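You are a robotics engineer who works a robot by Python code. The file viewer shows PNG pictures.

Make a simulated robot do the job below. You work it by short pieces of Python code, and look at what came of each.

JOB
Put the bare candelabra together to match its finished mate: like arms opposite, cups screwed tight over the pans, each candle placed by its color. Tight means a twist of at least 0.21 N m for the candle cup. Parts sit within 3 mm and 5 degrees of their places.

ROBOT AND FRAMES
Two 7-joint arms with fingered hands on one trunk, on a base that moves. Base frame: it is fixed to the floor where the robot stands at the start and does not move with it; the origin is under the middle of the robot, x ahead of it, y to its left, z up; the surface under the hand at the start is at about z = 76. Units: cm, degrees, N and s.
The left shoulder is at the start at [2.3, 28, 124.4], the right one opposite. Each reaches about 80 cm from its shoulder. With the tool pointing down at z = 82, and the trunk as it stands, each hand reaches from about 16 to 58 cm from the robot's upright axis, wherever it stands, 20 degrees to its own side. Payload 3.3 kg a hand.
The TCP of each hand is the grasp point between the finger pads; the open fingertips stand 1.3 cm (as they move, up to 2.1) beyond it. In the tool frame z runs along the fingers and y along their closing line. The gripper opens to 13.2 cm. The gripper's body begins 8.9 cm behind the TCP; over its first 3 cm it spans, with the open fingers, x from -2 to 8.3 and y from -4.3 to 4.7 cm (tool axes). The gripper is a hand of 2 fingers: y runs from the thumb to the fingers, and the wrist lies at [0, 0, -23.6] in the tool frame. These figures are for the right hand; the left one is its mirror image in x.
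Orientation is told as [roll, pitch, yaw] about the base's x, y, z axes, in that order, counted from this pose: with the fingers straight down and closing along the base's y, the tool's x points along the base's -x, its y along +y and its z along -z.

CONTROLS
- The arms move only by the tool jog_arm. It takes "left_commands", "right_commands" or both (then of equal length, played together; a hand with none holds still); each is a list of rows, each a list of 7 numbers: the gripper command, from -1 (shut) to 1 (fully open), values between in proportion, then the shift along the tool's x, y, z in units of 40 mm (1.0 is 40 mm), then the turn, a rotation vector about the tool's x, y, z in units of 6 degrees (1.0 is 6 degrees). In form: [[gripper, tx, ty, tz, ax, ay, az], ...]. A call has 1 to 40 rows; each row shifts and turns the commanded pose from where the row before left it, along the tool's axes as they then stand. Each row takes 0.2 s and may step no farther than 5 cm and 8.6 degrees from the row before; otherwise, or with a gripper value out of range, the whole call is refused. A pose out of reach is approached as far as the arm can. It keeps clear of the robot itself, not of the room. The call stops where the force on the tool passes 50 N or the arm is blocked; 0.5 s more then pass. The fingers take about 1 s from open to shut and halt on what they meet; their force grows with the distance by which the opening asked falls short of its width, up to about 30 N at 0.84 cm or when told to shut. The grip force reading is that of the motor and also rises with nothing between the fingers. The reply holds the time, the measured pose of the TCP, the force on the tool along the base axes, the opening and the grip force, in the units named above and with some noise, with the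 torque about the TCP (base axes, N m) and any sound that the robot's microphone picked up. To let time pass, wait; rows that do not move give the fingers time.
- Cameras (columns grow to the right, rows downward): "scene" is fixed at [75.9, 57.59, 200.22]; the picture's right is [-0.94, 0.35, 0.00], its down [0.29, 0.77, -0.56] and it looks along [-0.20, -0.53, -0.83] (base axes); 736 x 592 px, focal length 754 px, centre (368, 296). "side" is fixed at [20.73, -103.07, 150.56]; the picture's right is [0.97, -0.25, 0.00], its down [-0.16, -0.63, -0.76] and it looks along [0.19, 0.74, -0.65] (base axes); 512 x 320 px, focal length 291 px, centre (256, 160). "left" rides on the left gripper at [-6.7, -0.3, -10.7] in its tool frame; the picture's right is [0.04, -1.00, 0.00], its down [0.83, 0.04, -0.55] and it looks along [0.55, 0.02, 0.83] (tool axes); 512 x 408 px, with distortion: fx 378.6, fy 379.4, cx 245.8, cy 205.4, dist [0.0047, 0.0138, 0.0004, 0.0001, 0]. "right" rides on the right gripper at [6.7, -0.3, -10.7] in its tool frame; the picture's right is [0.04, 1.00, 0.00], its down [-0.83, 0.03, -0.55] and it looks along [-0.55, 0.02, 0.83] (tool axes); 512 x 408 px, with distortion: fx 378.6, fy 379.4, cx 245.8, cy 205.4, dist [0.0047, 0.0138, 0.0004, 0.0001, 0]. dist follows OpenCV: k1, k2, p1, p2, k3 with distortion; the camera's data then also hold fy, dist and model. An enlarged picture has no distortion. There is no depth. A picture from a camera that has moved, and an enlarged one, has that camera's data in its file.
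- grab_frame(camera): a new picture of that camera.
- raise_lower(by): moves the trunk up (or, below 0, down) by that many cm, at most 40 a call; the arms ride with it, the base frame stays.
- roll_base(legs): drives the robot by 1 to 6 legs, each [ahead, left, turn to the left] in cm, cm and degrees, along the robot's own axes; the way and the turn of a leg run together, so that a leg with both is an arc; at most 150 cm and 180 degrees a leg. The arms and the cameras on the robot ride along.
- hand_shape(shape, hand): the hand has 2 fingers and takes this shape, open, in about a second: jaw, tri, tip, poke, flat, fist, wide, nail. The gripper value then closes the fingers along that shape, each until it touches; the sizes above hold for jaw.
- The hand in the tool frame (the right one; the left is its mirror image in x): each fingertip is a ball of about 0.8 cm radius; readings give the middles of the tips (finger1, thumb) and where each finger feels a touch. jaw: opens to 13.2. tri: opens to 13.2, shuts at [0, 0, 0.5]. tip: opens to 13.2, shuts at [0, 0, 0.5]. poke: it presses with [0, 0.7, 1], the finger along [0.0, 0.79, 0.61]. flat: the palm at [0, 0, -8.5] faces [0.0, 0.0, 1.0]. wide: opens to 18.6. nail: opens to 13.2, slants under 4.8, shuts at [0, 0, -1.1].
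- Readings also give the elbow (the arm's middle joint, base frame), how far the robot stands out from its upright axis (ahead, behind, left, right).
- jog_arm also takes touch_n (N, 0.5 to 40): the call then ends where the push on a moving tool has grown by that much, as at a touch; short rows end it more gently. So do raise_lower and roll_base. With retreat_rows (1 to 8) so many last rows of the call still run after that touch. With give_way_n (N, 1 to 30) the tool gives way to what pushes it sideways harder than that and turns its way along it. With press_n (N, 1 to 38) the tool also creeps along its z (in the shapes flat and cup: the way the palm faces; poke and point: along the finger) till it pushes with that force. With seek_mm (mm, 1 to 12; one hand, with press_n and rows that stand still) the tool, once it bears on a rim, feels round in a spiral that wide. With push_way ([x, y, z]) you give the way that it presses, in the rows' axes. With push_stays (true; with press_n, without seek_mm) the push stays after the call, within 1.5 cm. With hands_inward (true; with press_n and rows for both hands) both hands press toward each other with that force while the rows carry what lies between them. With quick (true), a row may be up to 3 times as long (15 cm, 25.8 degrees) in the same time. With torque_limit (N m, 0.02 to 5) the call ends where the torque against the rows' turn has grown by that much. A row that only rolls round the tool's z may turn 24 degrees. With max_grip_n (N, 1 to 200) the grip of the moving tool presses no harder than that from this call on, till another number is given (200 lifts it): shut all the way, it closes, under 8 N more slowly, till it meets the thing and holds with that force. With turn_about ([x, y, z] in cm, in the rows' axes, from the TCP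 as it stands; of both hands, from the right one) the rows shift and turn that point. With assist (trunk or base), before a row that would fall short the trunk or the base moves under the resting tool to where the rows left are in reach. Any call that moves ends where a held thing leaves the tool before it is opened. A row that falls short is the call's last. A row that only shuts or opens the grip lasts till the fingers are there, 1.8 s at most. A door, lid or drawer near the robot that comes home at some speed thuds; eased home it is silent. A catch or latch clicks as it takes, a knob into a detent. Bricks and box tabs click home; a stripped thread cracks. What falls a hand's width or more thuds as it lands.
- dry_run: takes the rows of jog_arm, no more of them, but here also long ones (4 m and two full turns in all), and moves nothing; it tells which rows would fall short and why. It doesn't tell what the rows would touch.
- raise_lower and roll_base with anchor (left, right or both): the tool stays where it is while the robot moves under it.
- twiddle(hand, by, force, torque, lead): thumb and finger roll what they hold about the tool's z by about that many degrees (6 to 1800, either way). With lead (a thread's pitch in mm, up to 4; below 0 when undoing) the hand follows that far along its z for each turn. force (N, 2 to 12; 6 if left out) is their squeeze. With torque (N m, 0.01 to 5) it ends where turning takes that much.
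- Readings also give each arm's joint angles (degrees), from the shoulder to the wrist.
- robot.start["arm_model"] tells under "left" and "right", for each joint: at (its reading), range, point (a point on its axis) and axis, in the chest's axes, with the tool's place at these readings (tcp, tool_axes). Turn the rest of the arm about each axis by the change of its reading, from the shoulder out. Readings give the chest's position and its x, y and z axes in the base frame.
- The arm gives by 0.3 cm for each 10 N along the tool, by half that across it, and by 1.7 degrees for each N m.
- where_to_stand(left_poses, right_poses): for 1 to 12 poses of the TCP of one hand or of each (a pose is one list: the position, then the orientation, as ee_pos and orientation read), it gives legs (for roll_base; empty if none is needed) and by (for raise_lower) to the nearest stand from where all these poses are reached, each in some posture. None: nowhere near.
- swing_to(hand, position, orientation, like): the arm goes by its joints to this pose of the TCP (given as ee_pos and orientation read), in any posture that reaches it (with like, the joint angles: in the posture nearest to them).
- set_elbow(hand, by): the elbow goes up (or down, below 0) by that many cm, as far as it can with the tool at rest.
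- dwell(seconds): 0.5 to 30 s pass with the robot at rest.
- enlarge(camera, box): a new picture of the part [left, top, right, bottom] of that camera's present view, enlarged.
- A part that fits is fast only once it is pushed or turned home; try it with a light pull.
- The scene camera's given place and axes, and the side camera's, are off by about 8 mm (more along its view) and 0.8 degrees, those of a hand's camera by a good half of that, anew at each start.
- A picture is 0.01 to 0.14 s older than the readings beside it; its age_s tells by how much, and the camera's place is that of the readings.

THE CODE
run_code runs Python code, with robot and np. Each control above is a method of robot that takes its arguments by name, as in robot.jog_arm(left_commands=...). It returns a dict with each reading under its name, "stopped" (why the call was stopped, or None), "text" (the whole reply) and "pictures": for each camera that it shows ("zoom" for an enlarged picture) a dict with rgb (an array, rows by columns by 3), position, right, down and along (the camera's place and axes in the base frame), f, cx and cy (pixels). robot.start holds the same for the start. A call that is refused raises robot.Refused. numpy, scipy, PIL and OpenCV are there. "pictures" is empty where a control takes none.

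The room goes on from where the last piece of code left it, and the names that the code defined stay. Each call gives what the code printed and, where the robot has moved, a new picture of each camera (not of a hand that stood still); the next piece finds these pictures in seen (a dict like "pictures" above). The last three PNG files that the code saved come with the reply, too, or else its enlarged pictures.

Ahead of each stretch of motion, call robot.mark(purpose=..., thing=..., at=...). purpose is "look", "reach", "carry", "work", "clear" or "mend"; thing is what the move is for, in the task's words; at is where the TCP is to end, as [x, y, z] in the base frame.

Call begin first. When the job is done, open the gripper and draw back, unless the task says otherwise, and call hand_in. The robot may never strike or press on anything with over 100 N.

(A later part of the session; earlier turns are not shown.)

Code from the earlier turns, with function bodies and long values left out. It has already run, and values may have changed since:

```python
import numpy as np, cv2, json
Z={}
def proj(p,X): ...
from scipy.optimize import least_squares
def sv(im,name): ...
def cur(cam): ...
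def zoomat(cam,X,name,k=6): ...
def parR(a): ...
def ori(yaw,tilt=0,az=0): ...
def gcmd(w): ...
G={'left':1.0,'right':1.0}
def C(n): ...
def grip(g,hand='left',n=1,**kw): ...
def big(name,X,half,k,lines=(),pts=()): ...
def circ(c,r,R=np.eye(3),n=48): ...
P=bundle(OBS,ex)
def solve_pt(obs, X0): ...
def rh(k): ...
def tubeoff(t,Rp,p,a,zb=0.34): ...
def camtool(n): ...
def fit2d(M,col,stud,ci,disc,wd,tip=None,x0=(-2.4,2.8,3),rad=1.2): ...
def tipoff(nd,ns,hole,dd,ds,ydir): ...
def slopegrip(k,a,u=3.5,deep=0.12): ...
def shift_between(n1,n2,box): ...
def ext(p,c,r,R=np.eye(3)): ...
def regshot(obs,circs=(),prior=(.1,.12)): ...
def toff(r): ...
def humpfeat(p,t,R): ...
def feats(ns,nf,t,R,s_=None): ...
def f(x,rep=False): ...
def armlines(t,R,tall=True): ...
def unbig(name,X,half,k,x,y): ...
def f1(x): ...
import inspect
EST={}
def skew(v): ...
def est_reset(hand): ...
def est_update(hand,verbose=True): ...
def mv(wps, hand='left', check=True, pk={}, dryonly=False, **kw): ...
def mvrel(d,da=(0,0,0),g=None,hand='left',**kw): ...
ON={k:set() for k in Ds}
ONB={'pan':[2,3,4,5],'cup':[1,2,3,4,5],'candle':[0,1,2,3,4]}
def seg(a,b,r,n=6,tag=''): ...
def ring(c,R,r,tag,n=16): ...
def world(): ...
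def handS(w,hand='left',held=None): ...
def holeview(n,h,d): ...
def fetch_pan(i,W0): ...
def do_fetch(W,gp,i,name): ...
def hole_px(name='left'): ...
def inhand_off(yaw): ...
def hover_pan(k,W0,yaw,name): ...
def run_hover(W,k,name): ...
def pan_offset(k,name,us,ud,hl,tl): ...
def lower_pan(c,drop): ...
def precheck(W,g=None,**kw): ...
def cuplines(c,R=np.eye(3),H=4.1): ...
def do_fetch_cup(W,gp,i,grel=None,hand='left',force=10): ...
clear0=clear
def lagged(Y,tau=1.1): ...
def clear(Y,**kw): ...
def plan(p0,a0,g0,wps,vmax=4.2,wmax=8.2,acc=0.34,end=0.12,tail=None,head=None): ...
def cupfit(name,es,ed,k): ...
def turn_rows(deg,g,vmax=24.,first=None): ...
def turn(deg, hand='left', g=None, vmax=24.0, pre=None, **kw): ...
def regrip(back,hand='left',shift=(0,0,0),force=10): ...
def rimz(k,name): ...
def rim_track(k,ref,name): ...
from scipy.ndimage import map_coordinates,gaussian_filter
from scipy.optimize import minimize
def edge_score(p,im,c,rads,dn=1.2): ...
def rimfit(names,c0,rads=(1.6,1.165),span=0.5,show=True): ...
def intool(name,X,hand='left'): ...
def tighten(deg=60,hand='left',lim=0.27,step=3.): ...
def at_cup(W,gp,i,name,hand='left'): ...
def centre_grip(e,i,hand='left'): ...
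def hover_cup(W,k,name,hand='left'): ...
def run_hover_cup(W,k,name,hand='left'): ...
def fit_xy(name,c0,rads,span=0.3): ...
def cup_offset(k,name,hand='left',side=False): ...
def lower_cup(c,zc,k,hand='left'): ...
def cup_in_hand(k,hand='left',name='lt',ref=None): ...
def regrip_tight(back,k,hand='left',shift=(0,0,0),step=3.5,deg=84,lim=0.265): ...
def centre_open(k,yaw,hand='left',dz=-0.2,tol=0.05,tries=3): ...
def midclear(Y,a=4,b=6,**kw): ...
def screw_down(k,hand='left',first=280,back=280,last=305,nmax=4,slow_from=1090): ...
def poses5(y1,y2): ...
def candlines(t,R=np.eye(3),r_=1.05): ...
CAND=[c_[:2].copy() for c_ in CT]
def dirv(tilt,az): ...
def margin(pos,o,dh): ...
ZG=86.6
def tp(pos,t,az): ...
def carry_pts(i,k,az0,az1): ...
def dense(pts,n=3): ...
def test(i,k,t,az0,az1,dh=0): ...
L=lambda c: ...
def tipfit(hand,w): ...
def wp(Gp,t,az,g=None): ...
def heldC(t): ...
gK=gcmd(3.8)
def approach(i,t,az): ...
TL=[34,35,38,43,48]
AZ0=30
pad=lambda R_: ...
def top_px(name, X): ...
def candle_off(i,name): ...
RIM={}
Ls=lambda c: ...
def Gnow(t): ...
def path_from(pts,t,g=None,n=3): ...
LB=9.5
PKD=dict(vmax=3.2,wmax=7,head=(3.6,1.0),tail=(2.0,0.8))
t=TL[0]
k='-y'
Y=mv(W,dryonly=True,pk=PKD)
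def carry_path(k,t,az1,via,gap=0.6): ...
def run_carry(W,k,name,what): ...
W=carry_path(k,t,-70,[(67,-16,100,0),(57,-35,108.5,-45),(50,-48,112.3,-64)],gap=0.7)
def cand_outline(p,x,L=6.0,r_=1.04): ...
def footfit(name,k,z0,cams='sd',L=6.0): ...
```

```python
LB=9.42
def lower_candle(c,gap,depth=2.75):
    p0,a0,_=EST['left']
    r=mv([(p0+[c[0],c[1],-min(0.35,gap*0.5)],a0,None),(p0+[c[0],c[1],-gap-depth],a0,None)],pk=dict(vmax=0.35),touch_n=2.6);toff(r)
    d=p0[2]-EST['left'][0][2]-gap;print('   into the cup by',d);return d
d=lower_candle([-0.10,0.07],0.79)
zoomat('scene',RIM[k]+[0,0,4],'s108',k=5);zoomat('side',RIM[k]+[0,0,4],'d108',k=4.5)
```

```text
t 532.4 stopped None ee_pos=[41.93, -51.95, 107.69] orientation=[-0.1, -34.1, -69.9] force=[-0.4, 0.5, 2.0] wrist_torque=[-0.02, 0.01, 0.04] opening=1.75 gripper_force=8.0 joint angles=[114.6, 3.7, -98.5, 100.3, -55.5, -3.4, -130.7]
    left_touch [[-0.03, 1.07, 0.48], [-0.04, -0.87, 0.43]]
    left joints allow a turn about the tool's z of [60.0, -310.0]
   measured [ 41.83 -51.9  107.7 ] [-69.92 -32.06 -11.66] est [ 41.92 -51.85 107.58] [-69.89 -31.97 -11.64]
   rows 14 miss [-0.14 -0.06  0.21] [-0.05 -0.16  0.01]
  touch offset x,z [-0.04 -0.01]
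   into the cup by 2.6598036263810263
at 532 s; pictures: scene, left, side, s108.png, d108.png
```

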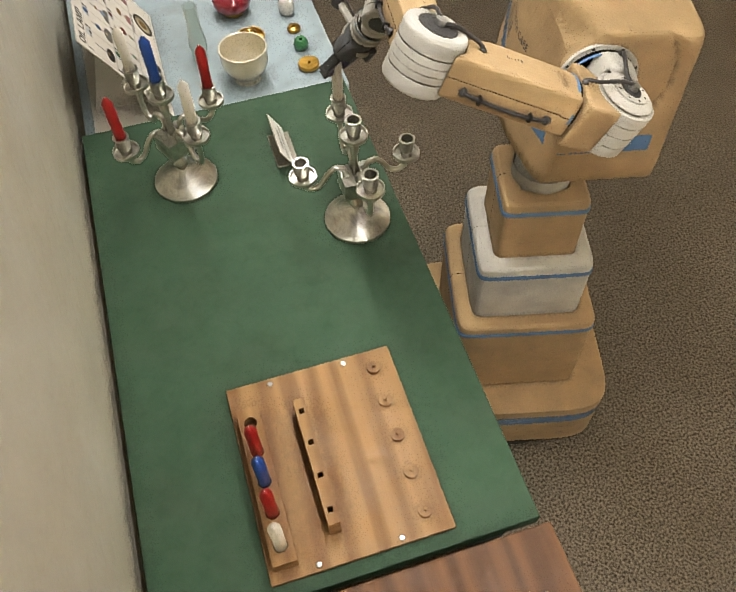

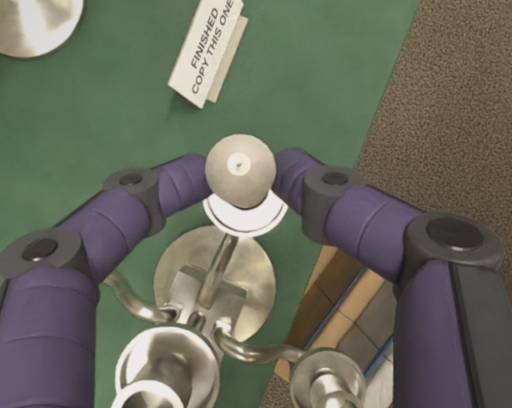

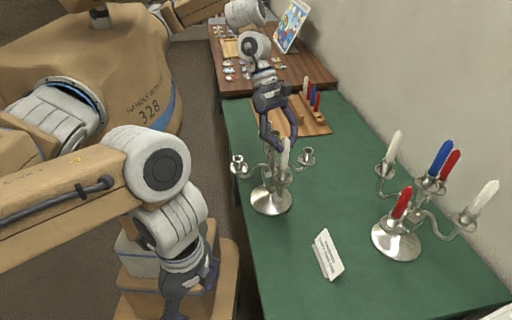

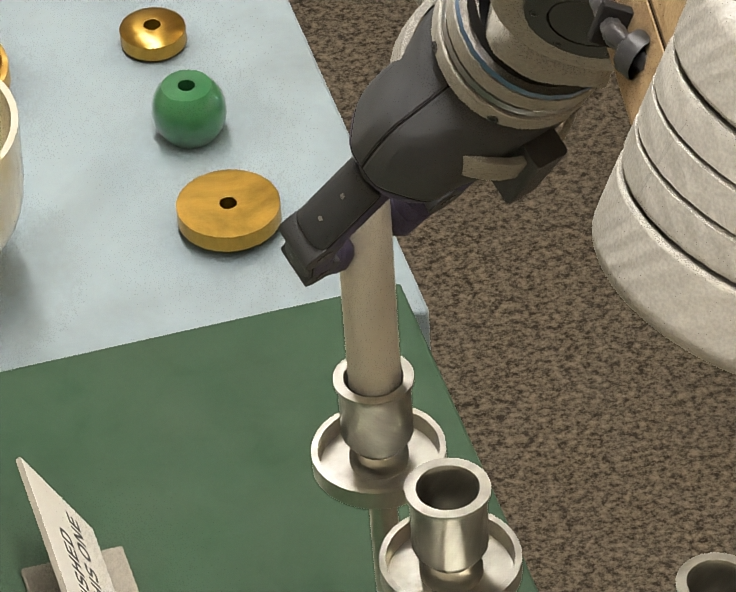

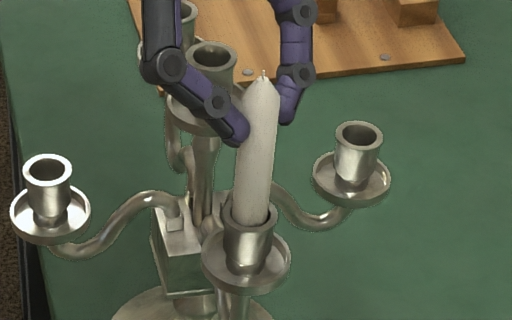

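```python
def z_on_axis(name,xy,u,v):
    s_=least_squares(lambda z:proj(C(name),[xy[0],xy[1],z[0]])-[u,v],[105.]);return s_.x[0],s_.fun
print('ours wick top',z_on_axis('d108',RIM['-y'],264,69),'rim',RIM['-y'][2])
for m in ('mR2','mW1'):
    zoomat('scene',P[m]-[0,0,6],'s108'+m);zoomat('side',P[m]-[0,0,6],'d108'+m,k=5)
ims=[]
for m in ('mR2','mW1'):
    c=rimfit(['s108'+m,'d108'+m],P[m]-[0,0,10.4],rads=(1.6,),span=0.45,show=False);print(m,P[m],c,P[m]-c)
    Lm=[(circ(c,1.6),(0,255,0)),(circ(P[m],.15),(0,255,0))]
    ims+=[big('s108'+m,P[m]-[0,0,6],180,1,Lm),big('d108'+m,P[m]-[0,0,6],180,1,Lm)]
sv(np.hstack(ims),'o')
```

```text
ours wick top (np.float64(110.75674189289485), array([0.14, 0.01])) rim 100.45927518595614
mR2 [ 64.17 -70.16 106.66] [ 64.42 -70.08  96.33] [-0.25 -0.08 10.33]
mW1 [ 69.96 -56.05 110.65] [ 70.1  -56.16 100.59] [-0.14  0.11 10.06]
at 532 s; pictures: s108mW1.png, d108mW1.png, o.png
```

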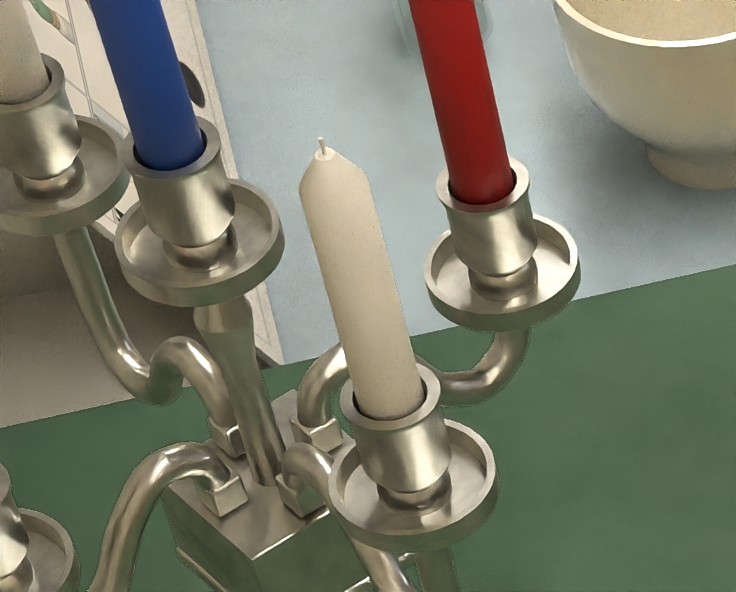

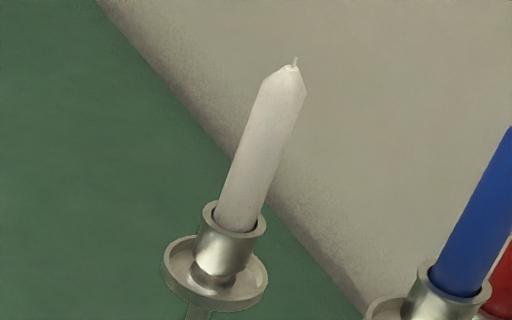

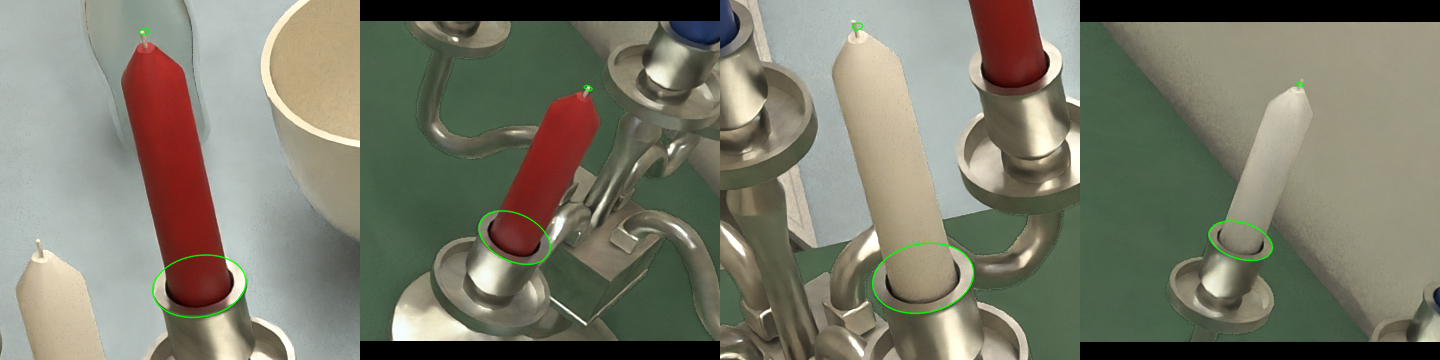

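```python
ON['-y'].add('candle')
DCv=np.array([-0.1,-0.1,0.1])
def to_candle(i,t0,via,az=AZ0):
    g0,az0=Gnow(t0);d0=dirv(t0,az0);t=TL[i];Gp=np.r_[CAND[i],ZG]+DCv;d=dirv(t,az)
    W=[wp(g0-2.8*d0,t0,az0,gK),wp(g0-6.2*d0,t0,az0+2,gK)]
    for j,v in enumerate(via): W.append(wp(v[:3],t0+(t-t0)*(j+1)/(len(via)+1),v[3],gK))
    return W+[wp(Gp-9*d+[0,0,0.6],t,az-3,gK),wp(Gp-4.5*d,t,az,gK),wp(Gp,t,az,gcmd(3.5))]
PKK=dict(vmax=3.6,wmax=7.8,head=(3.5,1.3),tail=(5,0.9))
def check_to(W):
    g_=G['left'];G['left']=gK;Y=mv(W,dryonly=True,pk=PKK);G['left']=g_
    if Y is not None: clear0(Y,n=4);midclear(Y,5,5,n=4)
    return Y
def run_to(W,i,name,what):
    robot.mark(purpose="clear",thing="the placed candle",at=[float(x) for x in W[1][0]])
    grip(gK)
    robot.mark(purpose="reach",thing=what,at=[float(x) for x in W[-1][0]])
    r=mv(W,pk=PKK)
    if r is None or r['stopped']: return None
    e=candle_off(i,name);print('off',e);return e
W=to_candle(1,TL[0],[(48,-42,114,-55),(58,-29,109,-28),(67,-13,100,5)])
Y=check_to(W)
```

```text
32 rows ok
   clearance [('bcandle1', (0.62, 'tip', 32.0)), ('candle-y', (0.75, 'tip', 0.2)), ('bcandle2', (1.74, 'distal', 32.0)), ('cup-y', (6.18, 'tip', 0.0))]
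   clearance [('candle-y', (2.38, 'tip', 0.0)), ('bcandle1', (2.67, 'tip', 22.0)), ('bcandle2', (4.88, 'tip', 22.0)), ('cup0', (8.55, 'distal', 0.0))]
at 532 s; pictures: scene, side
```

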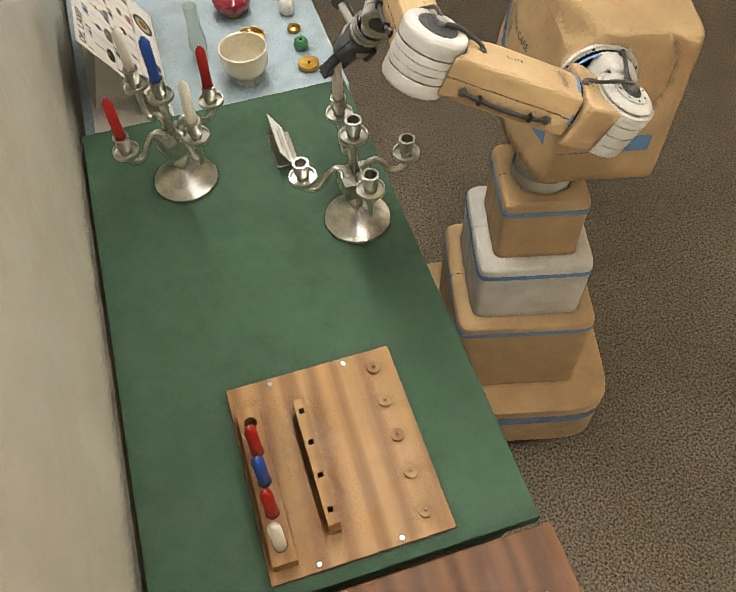

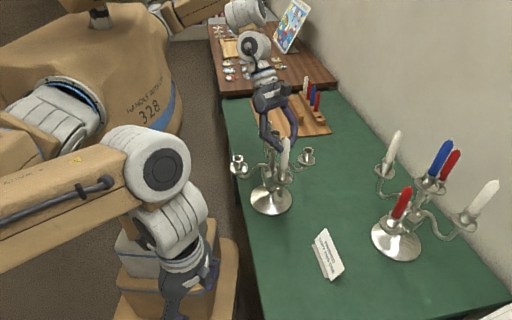

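```python
def grip_candle(i,e,name):
    if np.linalg.norm(e[:2])>0.16:
        p0,a0,_=EST['left'];mv([(p0+[e[0],e[1],0],a0,gcmd(3.0))],pk=dict(vmax=0.4))
    r=grip(-1,max_grip_n=8);toff(r);ONB['candle'].remove(i);e=candle_off(i,name);print('off',e);return e
e=run_to(W,1,'109','red candle')
if e is not None and np.linalg.norm(e[:2])<0.6:
    e=grip_candle(1,e,'110');t=TL[1];k='-x';print(Gnow(t))
    zoomat('scene',[40,-44,103],'s110',k=4.5)
    for az1 in (-80,-90):
        W=carry_path(k,t,az1,[(66,-13,101,-8),(54,-28,110.5,-55),(43,-35.8,112.6,az1+5),(35.5,-39,110.6,az1)])
        Y=mv(W,dryonly=True,pk=PKD)
        if Y is not None: clear(Y,held=heldC(t),w=2.0,n=6);break
```

```text
t 533.4 stopped None ee_pos=[41.9, -51.78, 107.63] orientation=[-0.1, -34.1, -69.9] force=[0.4, -0.1, 0.1] wrist_torque=[0.02, 0.0, 0.0] opening=3.9 gripper_force=0.0 joint angles=[114.6, 3.7, -98.5, 100.3, -55.5, -3.4, -130.7]
    left_mean force [0.13, -0.18, 1.22]
    right_mean force [-0.19, 0.31, -0.05]
    left joints allow a turn about the tool's z of [60.0, -310.0]
t 540.6 stopped None ee_pos=[77.31, 3.14, 87.04] orientation=[0.1, -35.3, 29.7] force=[0.4, 0.0, -0.2] wrist_torque=[0.03, 0.0, 0.05] opening=3.61 gripper_force=0.0 joint angles=[84.4, 33.4, -121.7, 37.9, -45.2, -7.9, -117.7]
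    left joints allow a turn about the tool's z of [70.0, -360.0]
   measured [77.38  3.09 87.11] [ 29.76  17.62 -30.64] est [77.35  3.07 87.11] [ 29.97  17.51 -30.35]
   rows 32 miss [0.07 0.02 0.05] [-0.24  0.12 -0.33]
off [ 0.01 -0.02 -0.18]
t 541.9 stopped None ee_pos=[77.43, 2.89, 87.02] orientation=[0.1, -35.3, 29.7] force=[0.0, 0.4, 0.2] wrist_torque=[0.0, 0.01, -0.03] opening=1.81 gripper_force=7.9 joint angles=[84.3, 33.3, -121.7, 37.9, -45.2, -7.9, -117.6]
    left_mean force [0.05, -0.07, -0.12]
    left_touch [[0.06, 1.18, 0.46], [-0.01, -0.9, 0.41]]
    right_mean force [-0.26, -0.19, -0.02]
    left joints allow a turn about the tool's z of [70.0, -360.0]
  touch offset x,z [ 0.04 -0.  ]
off [-0.05  0.13  0.02]
(array([77.58,  3.2 , 86.74]), np.float64(29.965685532272193))
32 rows ok
   clearance [('cup-x', (0.74, 'held', 32.0)), ('bcandle2', (1.99, 'distal', 2.0)), ('cup0', (2.43, 'held', 24.2)), ('pan0', (3.33, 'held', 24.7)), ('cup+y', (3.69, 'held', 22.2)), ('stud-x', (4.12, 'held', 32.0))]
   clearance [('cup-x', (0.78, 'held', 35.0)), ('bcandle2', (1.99, 'distal', 2.9)), ('cup0', (2.54, 'held', 25.2)), ('pan0', (3.19, 'held', 25.7)), ('cup+y', (3.49, 'held', 23.3)), ('stud-x', (4.16, 'held', 35.0))]
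at 542 s; pictures: scene, left, side, o.png, s110.png
```

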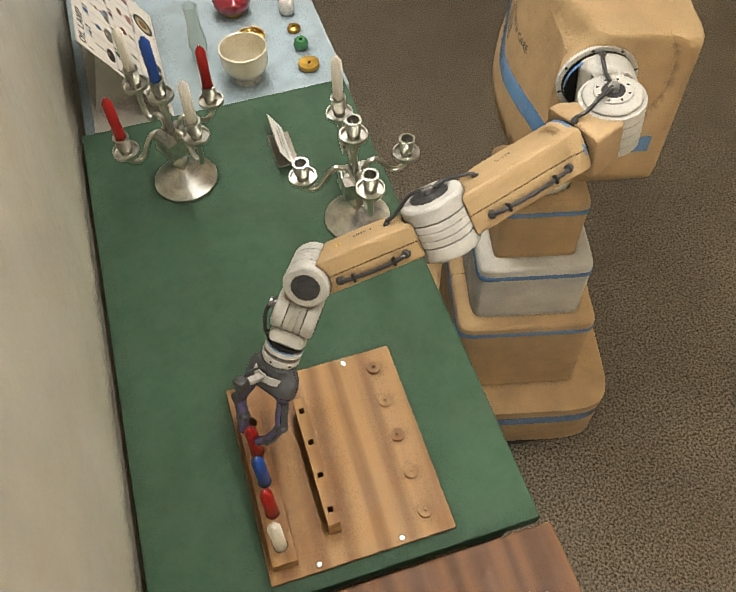

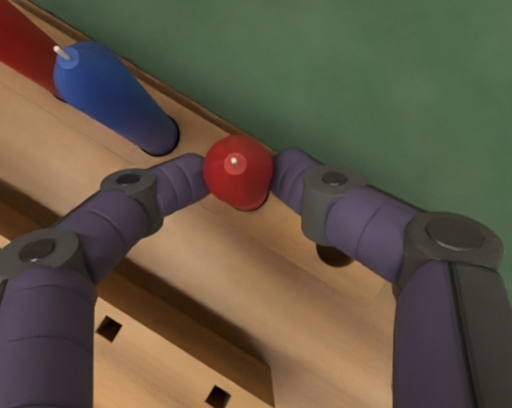

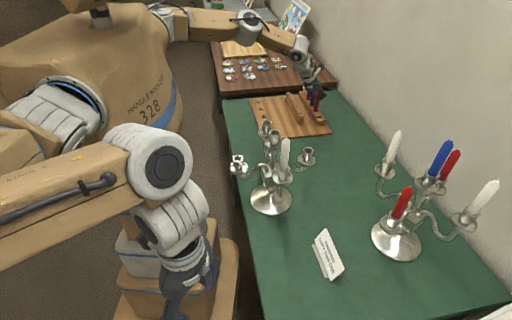

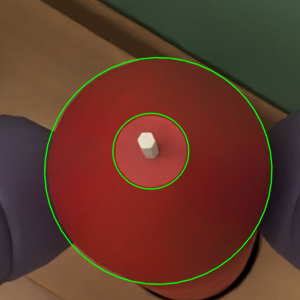

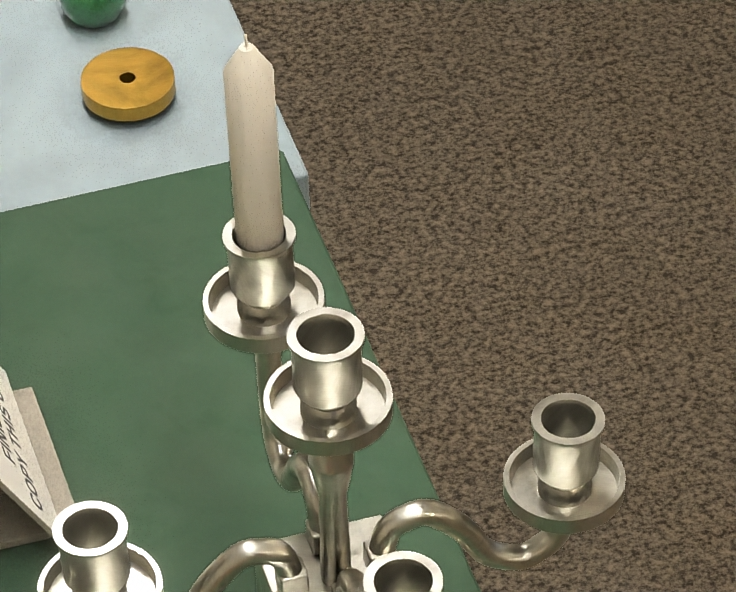

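```python
W=carry_path(k,t,-80,[(66,-13,101,-8),(54,-27.5,111,-55),(43,-35.0,113.4,-75),(35.3,-38.6,111,-80)],gap=0.75)
Y=mv(W,dryonly=True,pk=PKD)
if Y is not None:
    clear(Y,held=heldC(t),w=2.0,n=5)
    r=run_carry(W,k,'111','red candle into the -x cup')
    x=footfit('111',k,RIM[k][2]+0.6)
```

```text
32 rows ok
   clearance [('cup-x', (0.89, 'held', 32.0)), ('bcandle2', (1.99, 'distal', 2.0)), ('cup0', (3.23, 'held', 24.2)), ('cup+y', (4.06, 'held', 22.2)), ('pan0', (4.19, 'held', 24.9))]
   clearance [('cup-x', (0.93, 'held', 35.0)), ('bcandle2', (1.99, 'distal', 2.9)), ('cup0', (3.26, 'held', 25.5)), ('cup+y', (3.86, 'held', 23.3)), ('pan0', (4.01, 'held', 25.9))]
t 549.3 stopped None ee_pos=[32.2, -40.38, 106.72] orientation=[0.1, -34.8, -80.0] force=[0.1, 0.8, -0.5] wrist_torque=[0.01, -0.02, 0.02] opening=1.67 gripper_force=8.6 joint angles=[122.2, 18.2, -99.2, 140.3, -51.4, -11.8, -117.0]
    left_touch [[0.02, 1.11, 0.53], [-0.03, -0.98, 0.53]]
    left joints allow a turn about the tool's z of [50.0, -290.0]
   measured [ 32.18 -40.38 106.71] [-79.96 -34.29  -6.17] est [ 32.16 -40.35 106.75] [-79.99 -34.45  -6.12]
   rows 32 miss [ 0.03 -0.05 -0.08] [ 0.04  0.18 -0.1 ]
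  touch offset x,z [0.02 0.04]
foot [ 32.12 -41.    96.47] lean deg [0.22 0.66] cup-foot [ 0.07  0.42 -0.21] grip-foot [0.08 0.39 9.92]
at 549 s; pictures: scene, left, side, s111.png, d111.png, o.png
```

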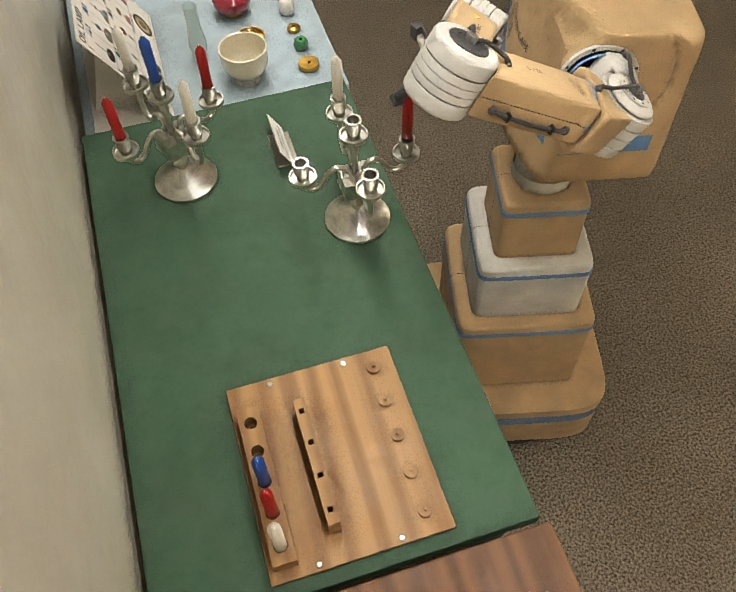

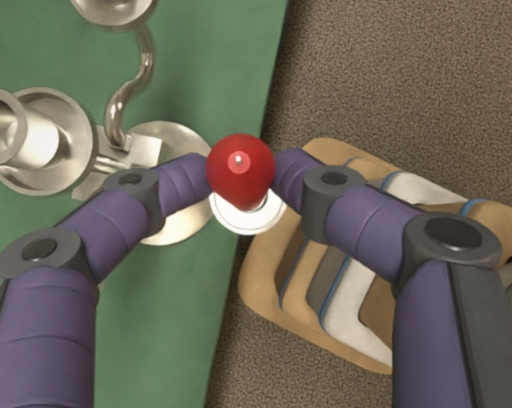

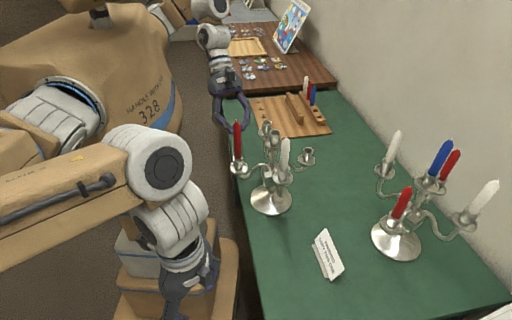

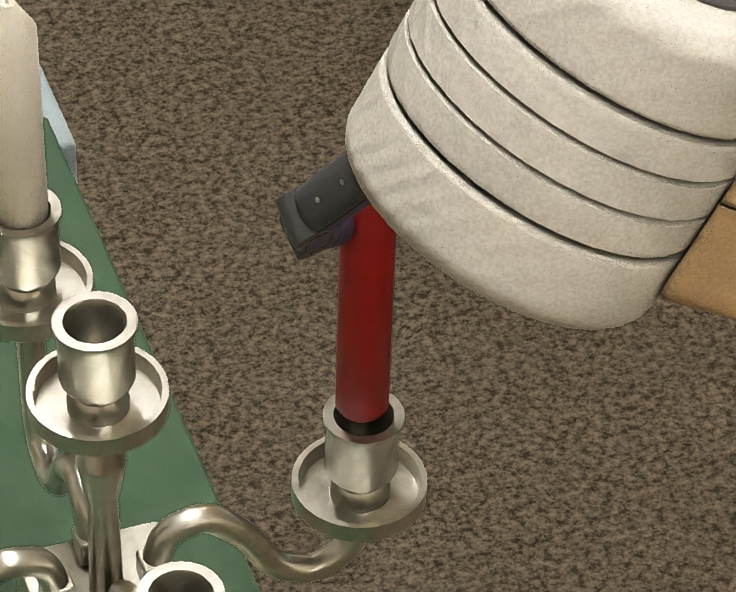

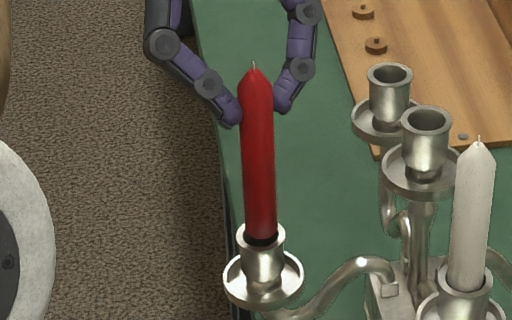

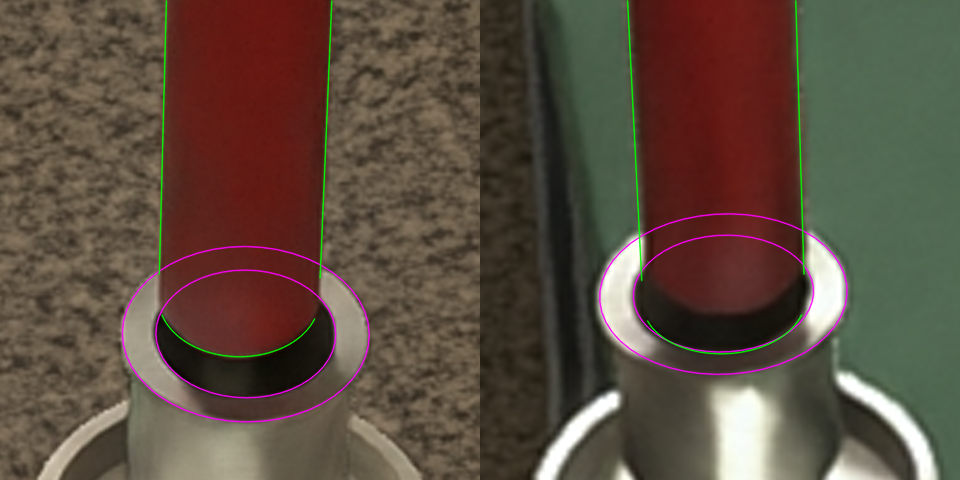

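```python
src=inspect.getsource(footfit).replace("np.linspace(-.3,.7,9)","np.linspace(-.2,.2,5)").replace("return -sc+0.15*(","return -sc+0.5*((x[2]-z0)/0.25)**2+0.15*(").replace("g=np.linspace(-.4,.4,9)","g=np.linspace(-.3,.3,9)")
exec(src)
x=footfit('111',k,Gnow(t)[0][2]-9.55)
```

```text
foot [ 32.28 -40.64  96.83] lean deg [-0.76 -0.78] cup-foot [-0.08  0.06 -0.58] grip-foot [-0.07  0.03  9.55]
at 549 s; pictures: o.png
```

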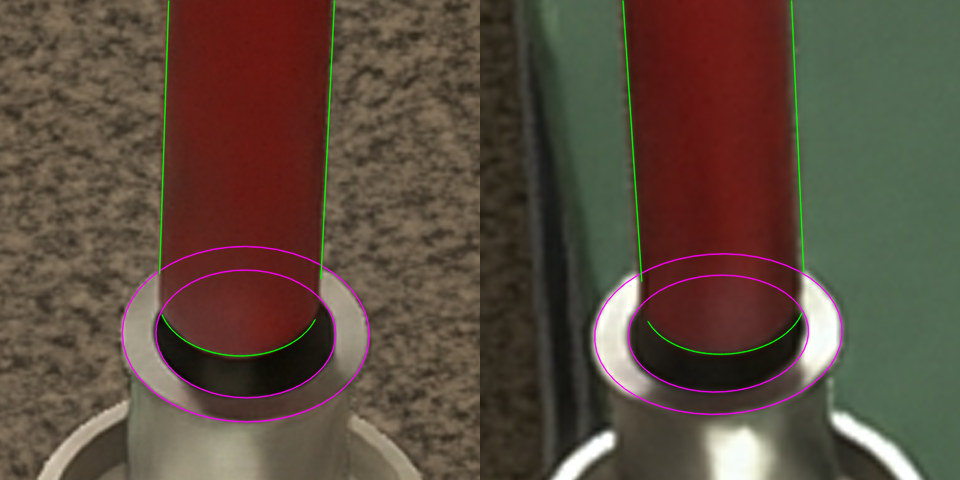

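```python
d=lower_candle([-0.08,0.06],0.58)
zoomat('side',RIM[k]+[0,0,5],'d112',k=4.5)
if d>2.4:
    ON['-x'].add('candle')
    W=to_candle(2,TL[1],[(42,-33.5,111,-78),(54,-25,108,-55),(66,-9,100,-5)])
    Y=check_to(W)
```

```text
t 552.6 stopped stopped in row 13 (left hand): the force on the tool changed by as much as was asked; the commanded pose now lies on the row's line, as far along as the tool got ee_pos=[32.02, -40.34, 103.61] orientation=[0.1, -34.9, -80.0] force=[-0.6, -0.7, 1.8] wrist_torque=[0.01, 0.0, -0.01] opening=1.63 gripper_force=8.5 joint angles=[117.6, 16.4, -103.0, 140.7, -50.6, -18.7, -118.9]
    left_touch [[0.03, 1.05, 0.49], [-0.05, -0.88, 0.42]]
    left joints allow a turn about the tool's z of [50.0, -290.0]
    stopped in row 13 (left hand) the force on the tool changed by as much as was asked; the commanded pose now lies on the row's line, as far along as the tool got
   measured [ 32.03 -40.32 103.55] [-79.99 -34.33  -6.15] est [ 32.07 -40.3  103.55] [-79.99 -34.44  -6.12]
   rows 13 miss [-0.05 -0.03  0.13] [-0.    0.12 -0.03]
  touch offset x,z [ 0.02 -0.04]
   into the cup by 2.61834842463068
33 rows NOT RUN: left hand would fall short: row 3, 4, 5 (row 3: joint 4 at its end (1 is at the shoulder); short by 0.4 cm and 0.0 degrees; another posture of the arm reaches the last pose; with assist the robot looks for a place from which the rows are in reach)
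at 553 s; pictures: scene, left, side, d112.png
```

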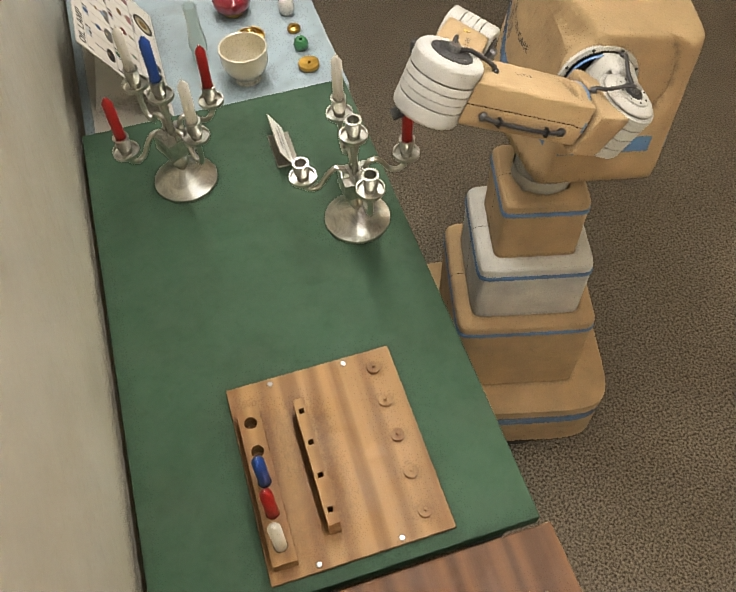

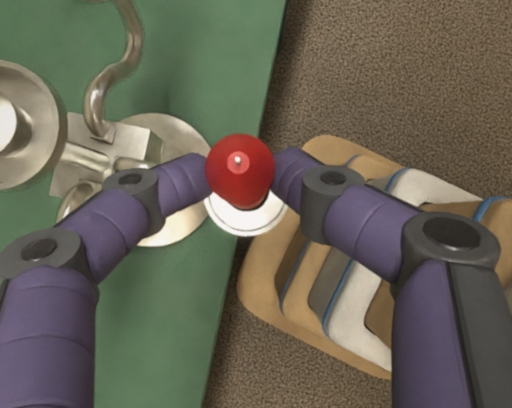

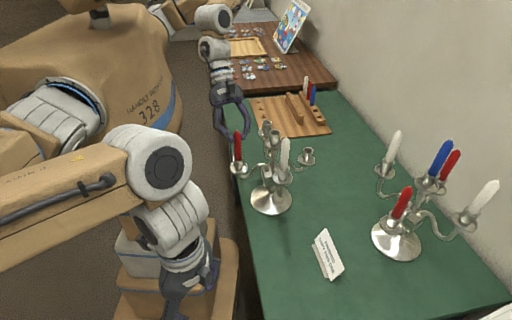

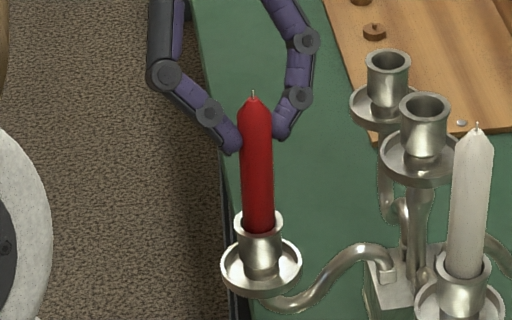

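```python
W=to_candle(2,TL[1],[(42,-36.5,111.3,-78),(54,-27,109,-55),(66,-10,100.5,-5)])
g0,az0=Gnow(TL[1])
W[0]=wp(g0+[0,0,3.0],TL[1],az0,gK);W[1]=wp(g0+[0.5,0.2,6.6],TL[1],az0,gK)
Y=check_to(W)
```

```text
33 rows ok
   clearance [('bcandle2', (0.62, 'tip', 33.0)), ('candle-x', (0.64, 'tip', 2.0)), ('bcandle3', (1.78, 'distal', 33.0)), ('cup0', (4.73, 'mid', 0.0))]
   clearance [('candle-x', (2.0, 'tip', 0.0)), ('bcandle2', (2.81, 'tip', 23.0)), ('bcandle3', (5.09, 'tip', 23.0)), ('cup0', (6.58, 'tip', 2.2))]
at 553 s; pictures: scene, side
```

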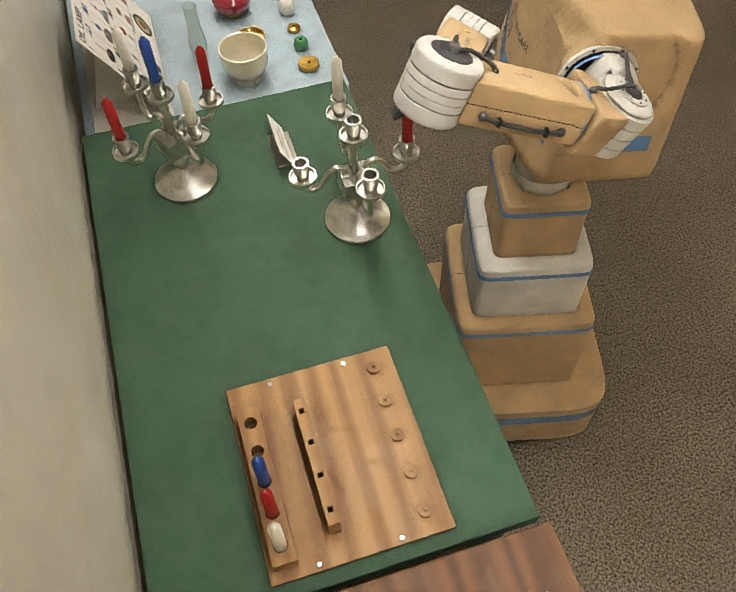

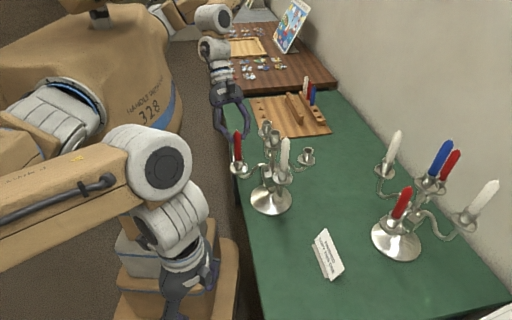

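```python
e=run_to(W,2,'113','blue candle')
if e is not None and np.linalg.norm(e[:2])<0.6:
    e=grip_candle(2,e,'114');t=TL[2];k='0';print(Gnow(t));LB=9.55
    W=carry_path(k,t,-50,[(67,-10,101,0),(56,-27,111.5,-32),(47.5,-37.5,116,-47)],gap=0.65)
    Y=mv(W,dryonly=True,pk=PKD)
    if Y is not None:
        clear(Y,held=heldC(t),w=2.0,n=6);midclear(Y,6,4,held=heldC(t),w=2.0)
```

```text
t 553.7 stopped None ee_pos=[32.02, -40.34, 103.57] orientation=[0.1, -34.8, -80.0] force=[0.5, -0.9, 0.1] wrist_torque=[0.03, 0.02, -0.01] opening=3.96 gripper_force=0.1 joint angles=[117.6, 16.4, -103.0, 140.7, -50.6, -18.7, -118.8]
    left_mean force [-0.04, 0.08, 0.7]
    right_mean force [0.25, -0.01, -0.02]
    left joints allow a turn about the tool's z of [50.0, -290.0]
t 561.3 stopped None ee_pos=[77.73, 8.52, 87.03] orientation=[-0.1, -37.8, 29.7] force=[0.4, -0.1, -1.2] wrist_torque=[0.0, 0.01, 0.0] opening=3.32 gripper_force=0.1 joint angles=[83.8, 39.8, -122.6, 39.3, -39.5, -8.1, -121.5]
    left joints allow a turn about the tool's z of [60.0, -360.0]
   measured [77.67  8.52 87.01] [ 29.66  18.63 -32.91] est [77.66  8.51 87.02] [ 29.97  18.96 -32.9 ]
   rows 33 miss [ 0.03 -0.01 -0.05] [-0.34 -0.37 -0.  ]
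off [ 0.06 -0.01  0.02]
t 562.4 stopped None ee_pos=[77.73, 8.54, 87.04] orientation=[-0.1, -37.8, 29.7] force=[-0.2, -0.3, -0.2] wrist_torque=[-0.02, -0.03, -0.02] opening=1.56 gripper_force=7.5 joint angles=[83.8, 39.8, -122.6, 39.3, -39.5, -8.1, -121.5]
    left_mean force [0.17, -0.13, 0.21]
    left_touch [[0.01, 0.96, 0.56], [-0.02, -1.11, 0.44]]
    right_mean force [-0.23, 0.04, -0.25]
    left joints allow a turn about the tool's z of [60.0, -360.0]
  touch offset x,z [0.03 0.03]
off [0.05 0.   0.02]
(array([77.9 ,  8.65, 86.66]), np.float64(29.968931689382597))
31 rows ok
   clearance [('cup0', (0.96, 'held', 31.0)), ('bcandle3', (2.05, 'distal', 0.0)), ('stud0', (4.34, 'held', 31.0)), ('pan0', (5.02, 'held', 31.0)), ('rack', (6.26, 'held', 2.4)), ('bcandle4', (7.06, 'mid', 1.2))]
   clearance [('cup0', (1.0, 'held', 34.0)), ('bcandle3', (2.05, 'distal', 0.0)), ('stud0', (4.38, 'held', 34.0)), ('pan0', (5.06, 'held', 34.0)), ('rack', (6.26, 'held', 3.4)), ('bcandle4', (7.06, 'mid', 2.2))]
   clearance [('cup0', (3.54, 'held', 21.0)), ('bcandle3', (3.78, 'tip', 0.0)), ('rack', (6.27, 'held', 1.4)), ('pan0', (6.37, 'held', 21.0))]
at 562 s; pictures: scene, left, side, o.png
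```

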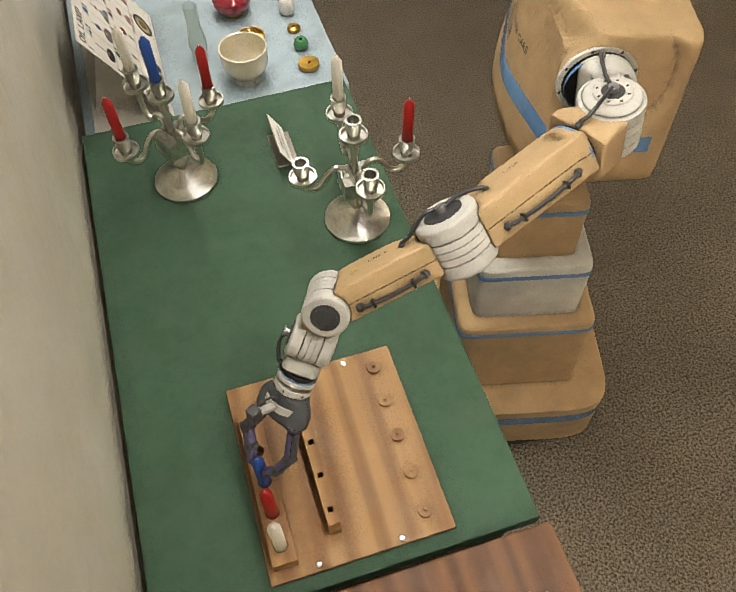

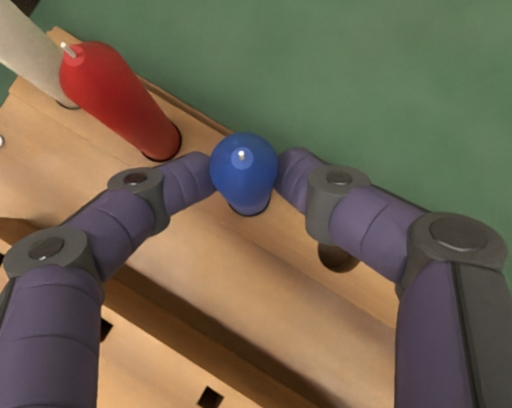

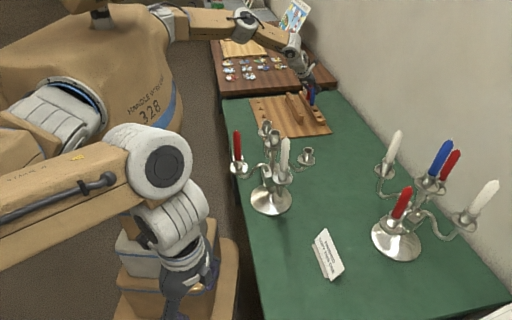

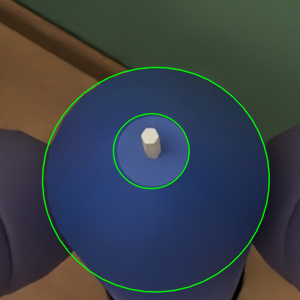

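```python
r=run_carry(W,k,'115','blue candle into the centre cup')
x=footfit('115',k,Gnow(t)[0][2]-9.5)
```

```text
t 569.1 stopped None ee_pos=[42.46, -41.4, 114.75] orientation=[0.0, -38.2, -50.0] force=[1.0, -0.2, 0.0] wrist_torque=[0.0, 0.0, -0.04] opening=1.55 gripper_force=7.9 joint angles=[131.4, 16.3, -95.2, 125.0, -65.5, -2.8, -97.3]
    left_touch [[-0.06, 0.96, 0.55], [0.03, -1.04, 0.41]]
    left joints allow a turn about the tool's z of [70.0, -270.0]
   measured [ 42.4  -41.37 114.75] [-50.07 -29.26 -24.49] est [ 42.54 -41.2  114.68] [-50.03 -29.12 -24.45]
   rows 31 miss [-0.22 -0.22  0.09] [-0.07 -0.15 -0.06]
  touch offset x,z [0.   0.06]
foot [ 42.52 -41.71 104.9 ] lean deg [0.44 0.98] cup-foot [ 0.28  0.35 -0.8 ] grip-foot [0.21 0.29 9.42]
at 569 s; pictures: scene, left, side, s115.png, d115.png, o.png
```

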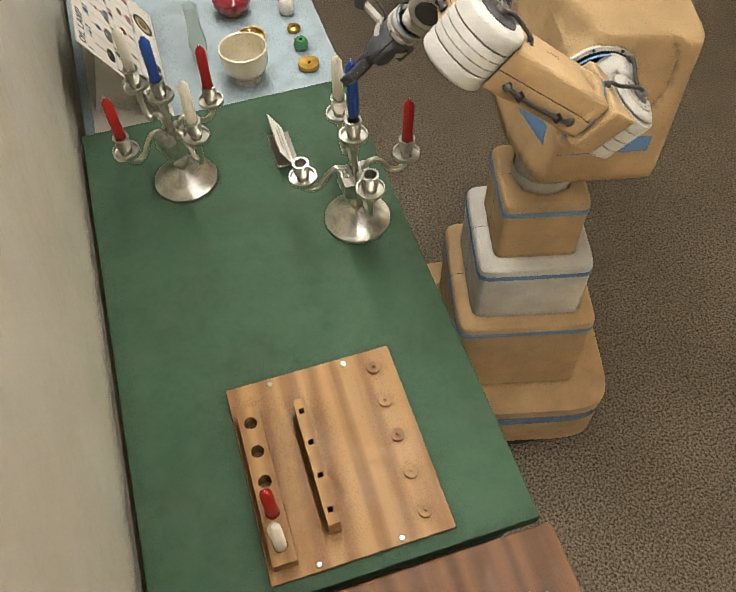

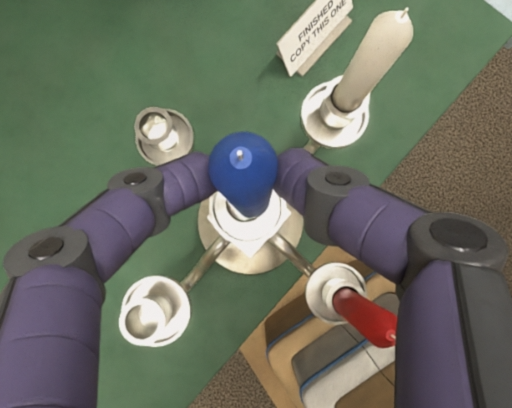

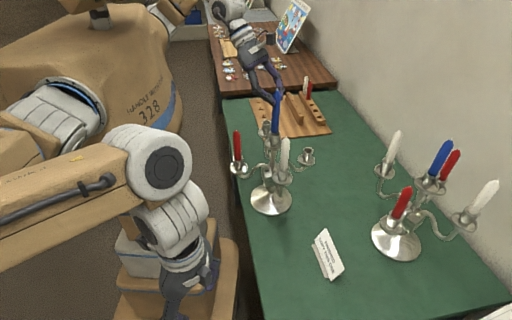

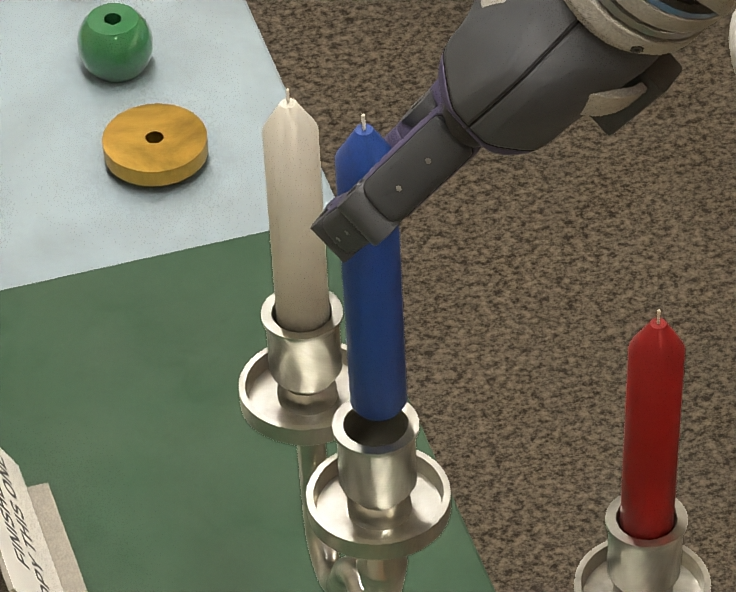

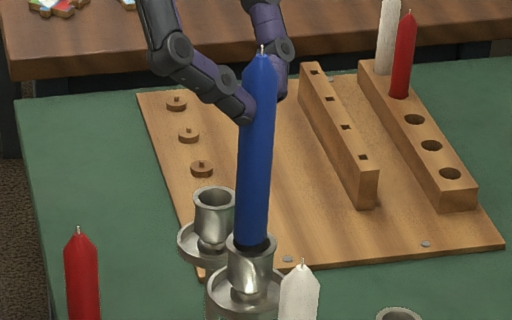

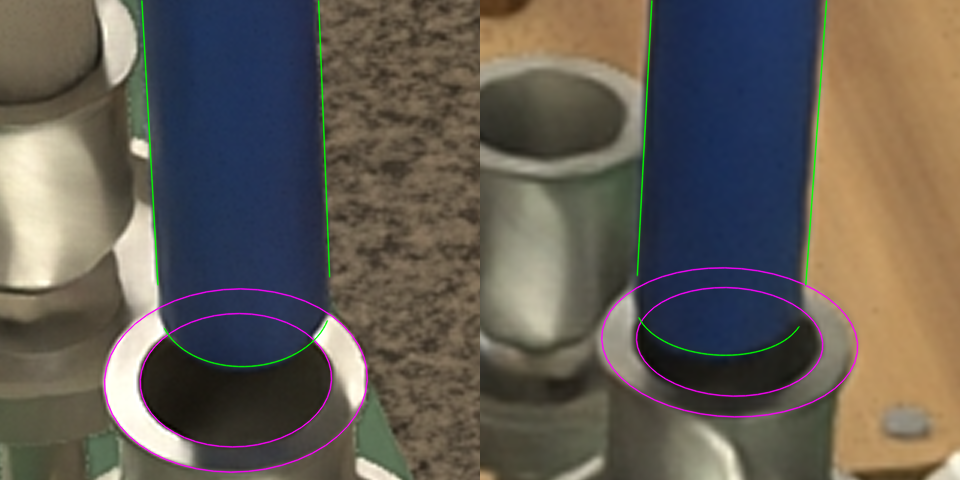

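```python
d=lower_candle([0.28,0.36],0.78)
zoomat('scene',RIM[k]+[0,0,5],'s116',k=4.5)
if d>2.4:
    ON['0'].add('candle')
    W=to_candle(3,TL[2],[(47,-30,116.5,-42),(58,-19,109,-22),(67,-3,100,8)])
    Y=check_to(W)
```

```text
t 572.4 stopped stopped in row 14 (left hand): the force on the tool changed by as much as was asked; the commanded pose now lies on the row's line, as far along as the tool got ee_pos=[42.87, -41.09, 111.3] orientation=[-0.1, -38.2, -50.0] force=[-0.3, 0.2, 1.9] wrist_torque=[-0.02, 0.01, 0.01] opening=1.59 gripper_force=7.5 joint angles=[127.0, 16.1, -97.9, 127.4, -64.8, -9.3, -96.9]
    left_touch [[-0.06, 0.95, 0.42], [0.02, -1.09, 0.41]]
    left joints allow a turn about the tool's z of [70.0, -270.0]
    stopped in row 14 (left hand) the force on the tool changed by as much as was asked; the commanded pose now lies on the row's line, as far along as the tool got
   measured [ 42.79 -40.99 111.38] [-50.05 -29.27 -24.48] est [ 42.82 -40.88 111.38] [-50.02 -29.12 -24.46]
   rows 14 miss [-0.03 -0.15  0.23] [-0.03 -0.15 -0.03]
  touch offset x,z [-0.01 -0.03]
   into the cup by 2.517876128308644
32 rows ok
   clearance [('candle0', (0.48, 'tip', 0.0)), ('bcandle3', (0.62, 'tip', 32.0)), ('bcandle4', (1.85, 'distal', 32.0)), ('cup0', (6.33, 'tip', 0.0))]
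   clearance [('candle0', (2.44, 'tip', 0.0)), ('bcandle3', (2.98, 'tip', 22.0)), ('bcandle4', (5.37, 'tip', 22.0)), ('rack', (8.57, 'tip', 22.0))]
at 572 s; pictures: scene, left, side, s116.png
```

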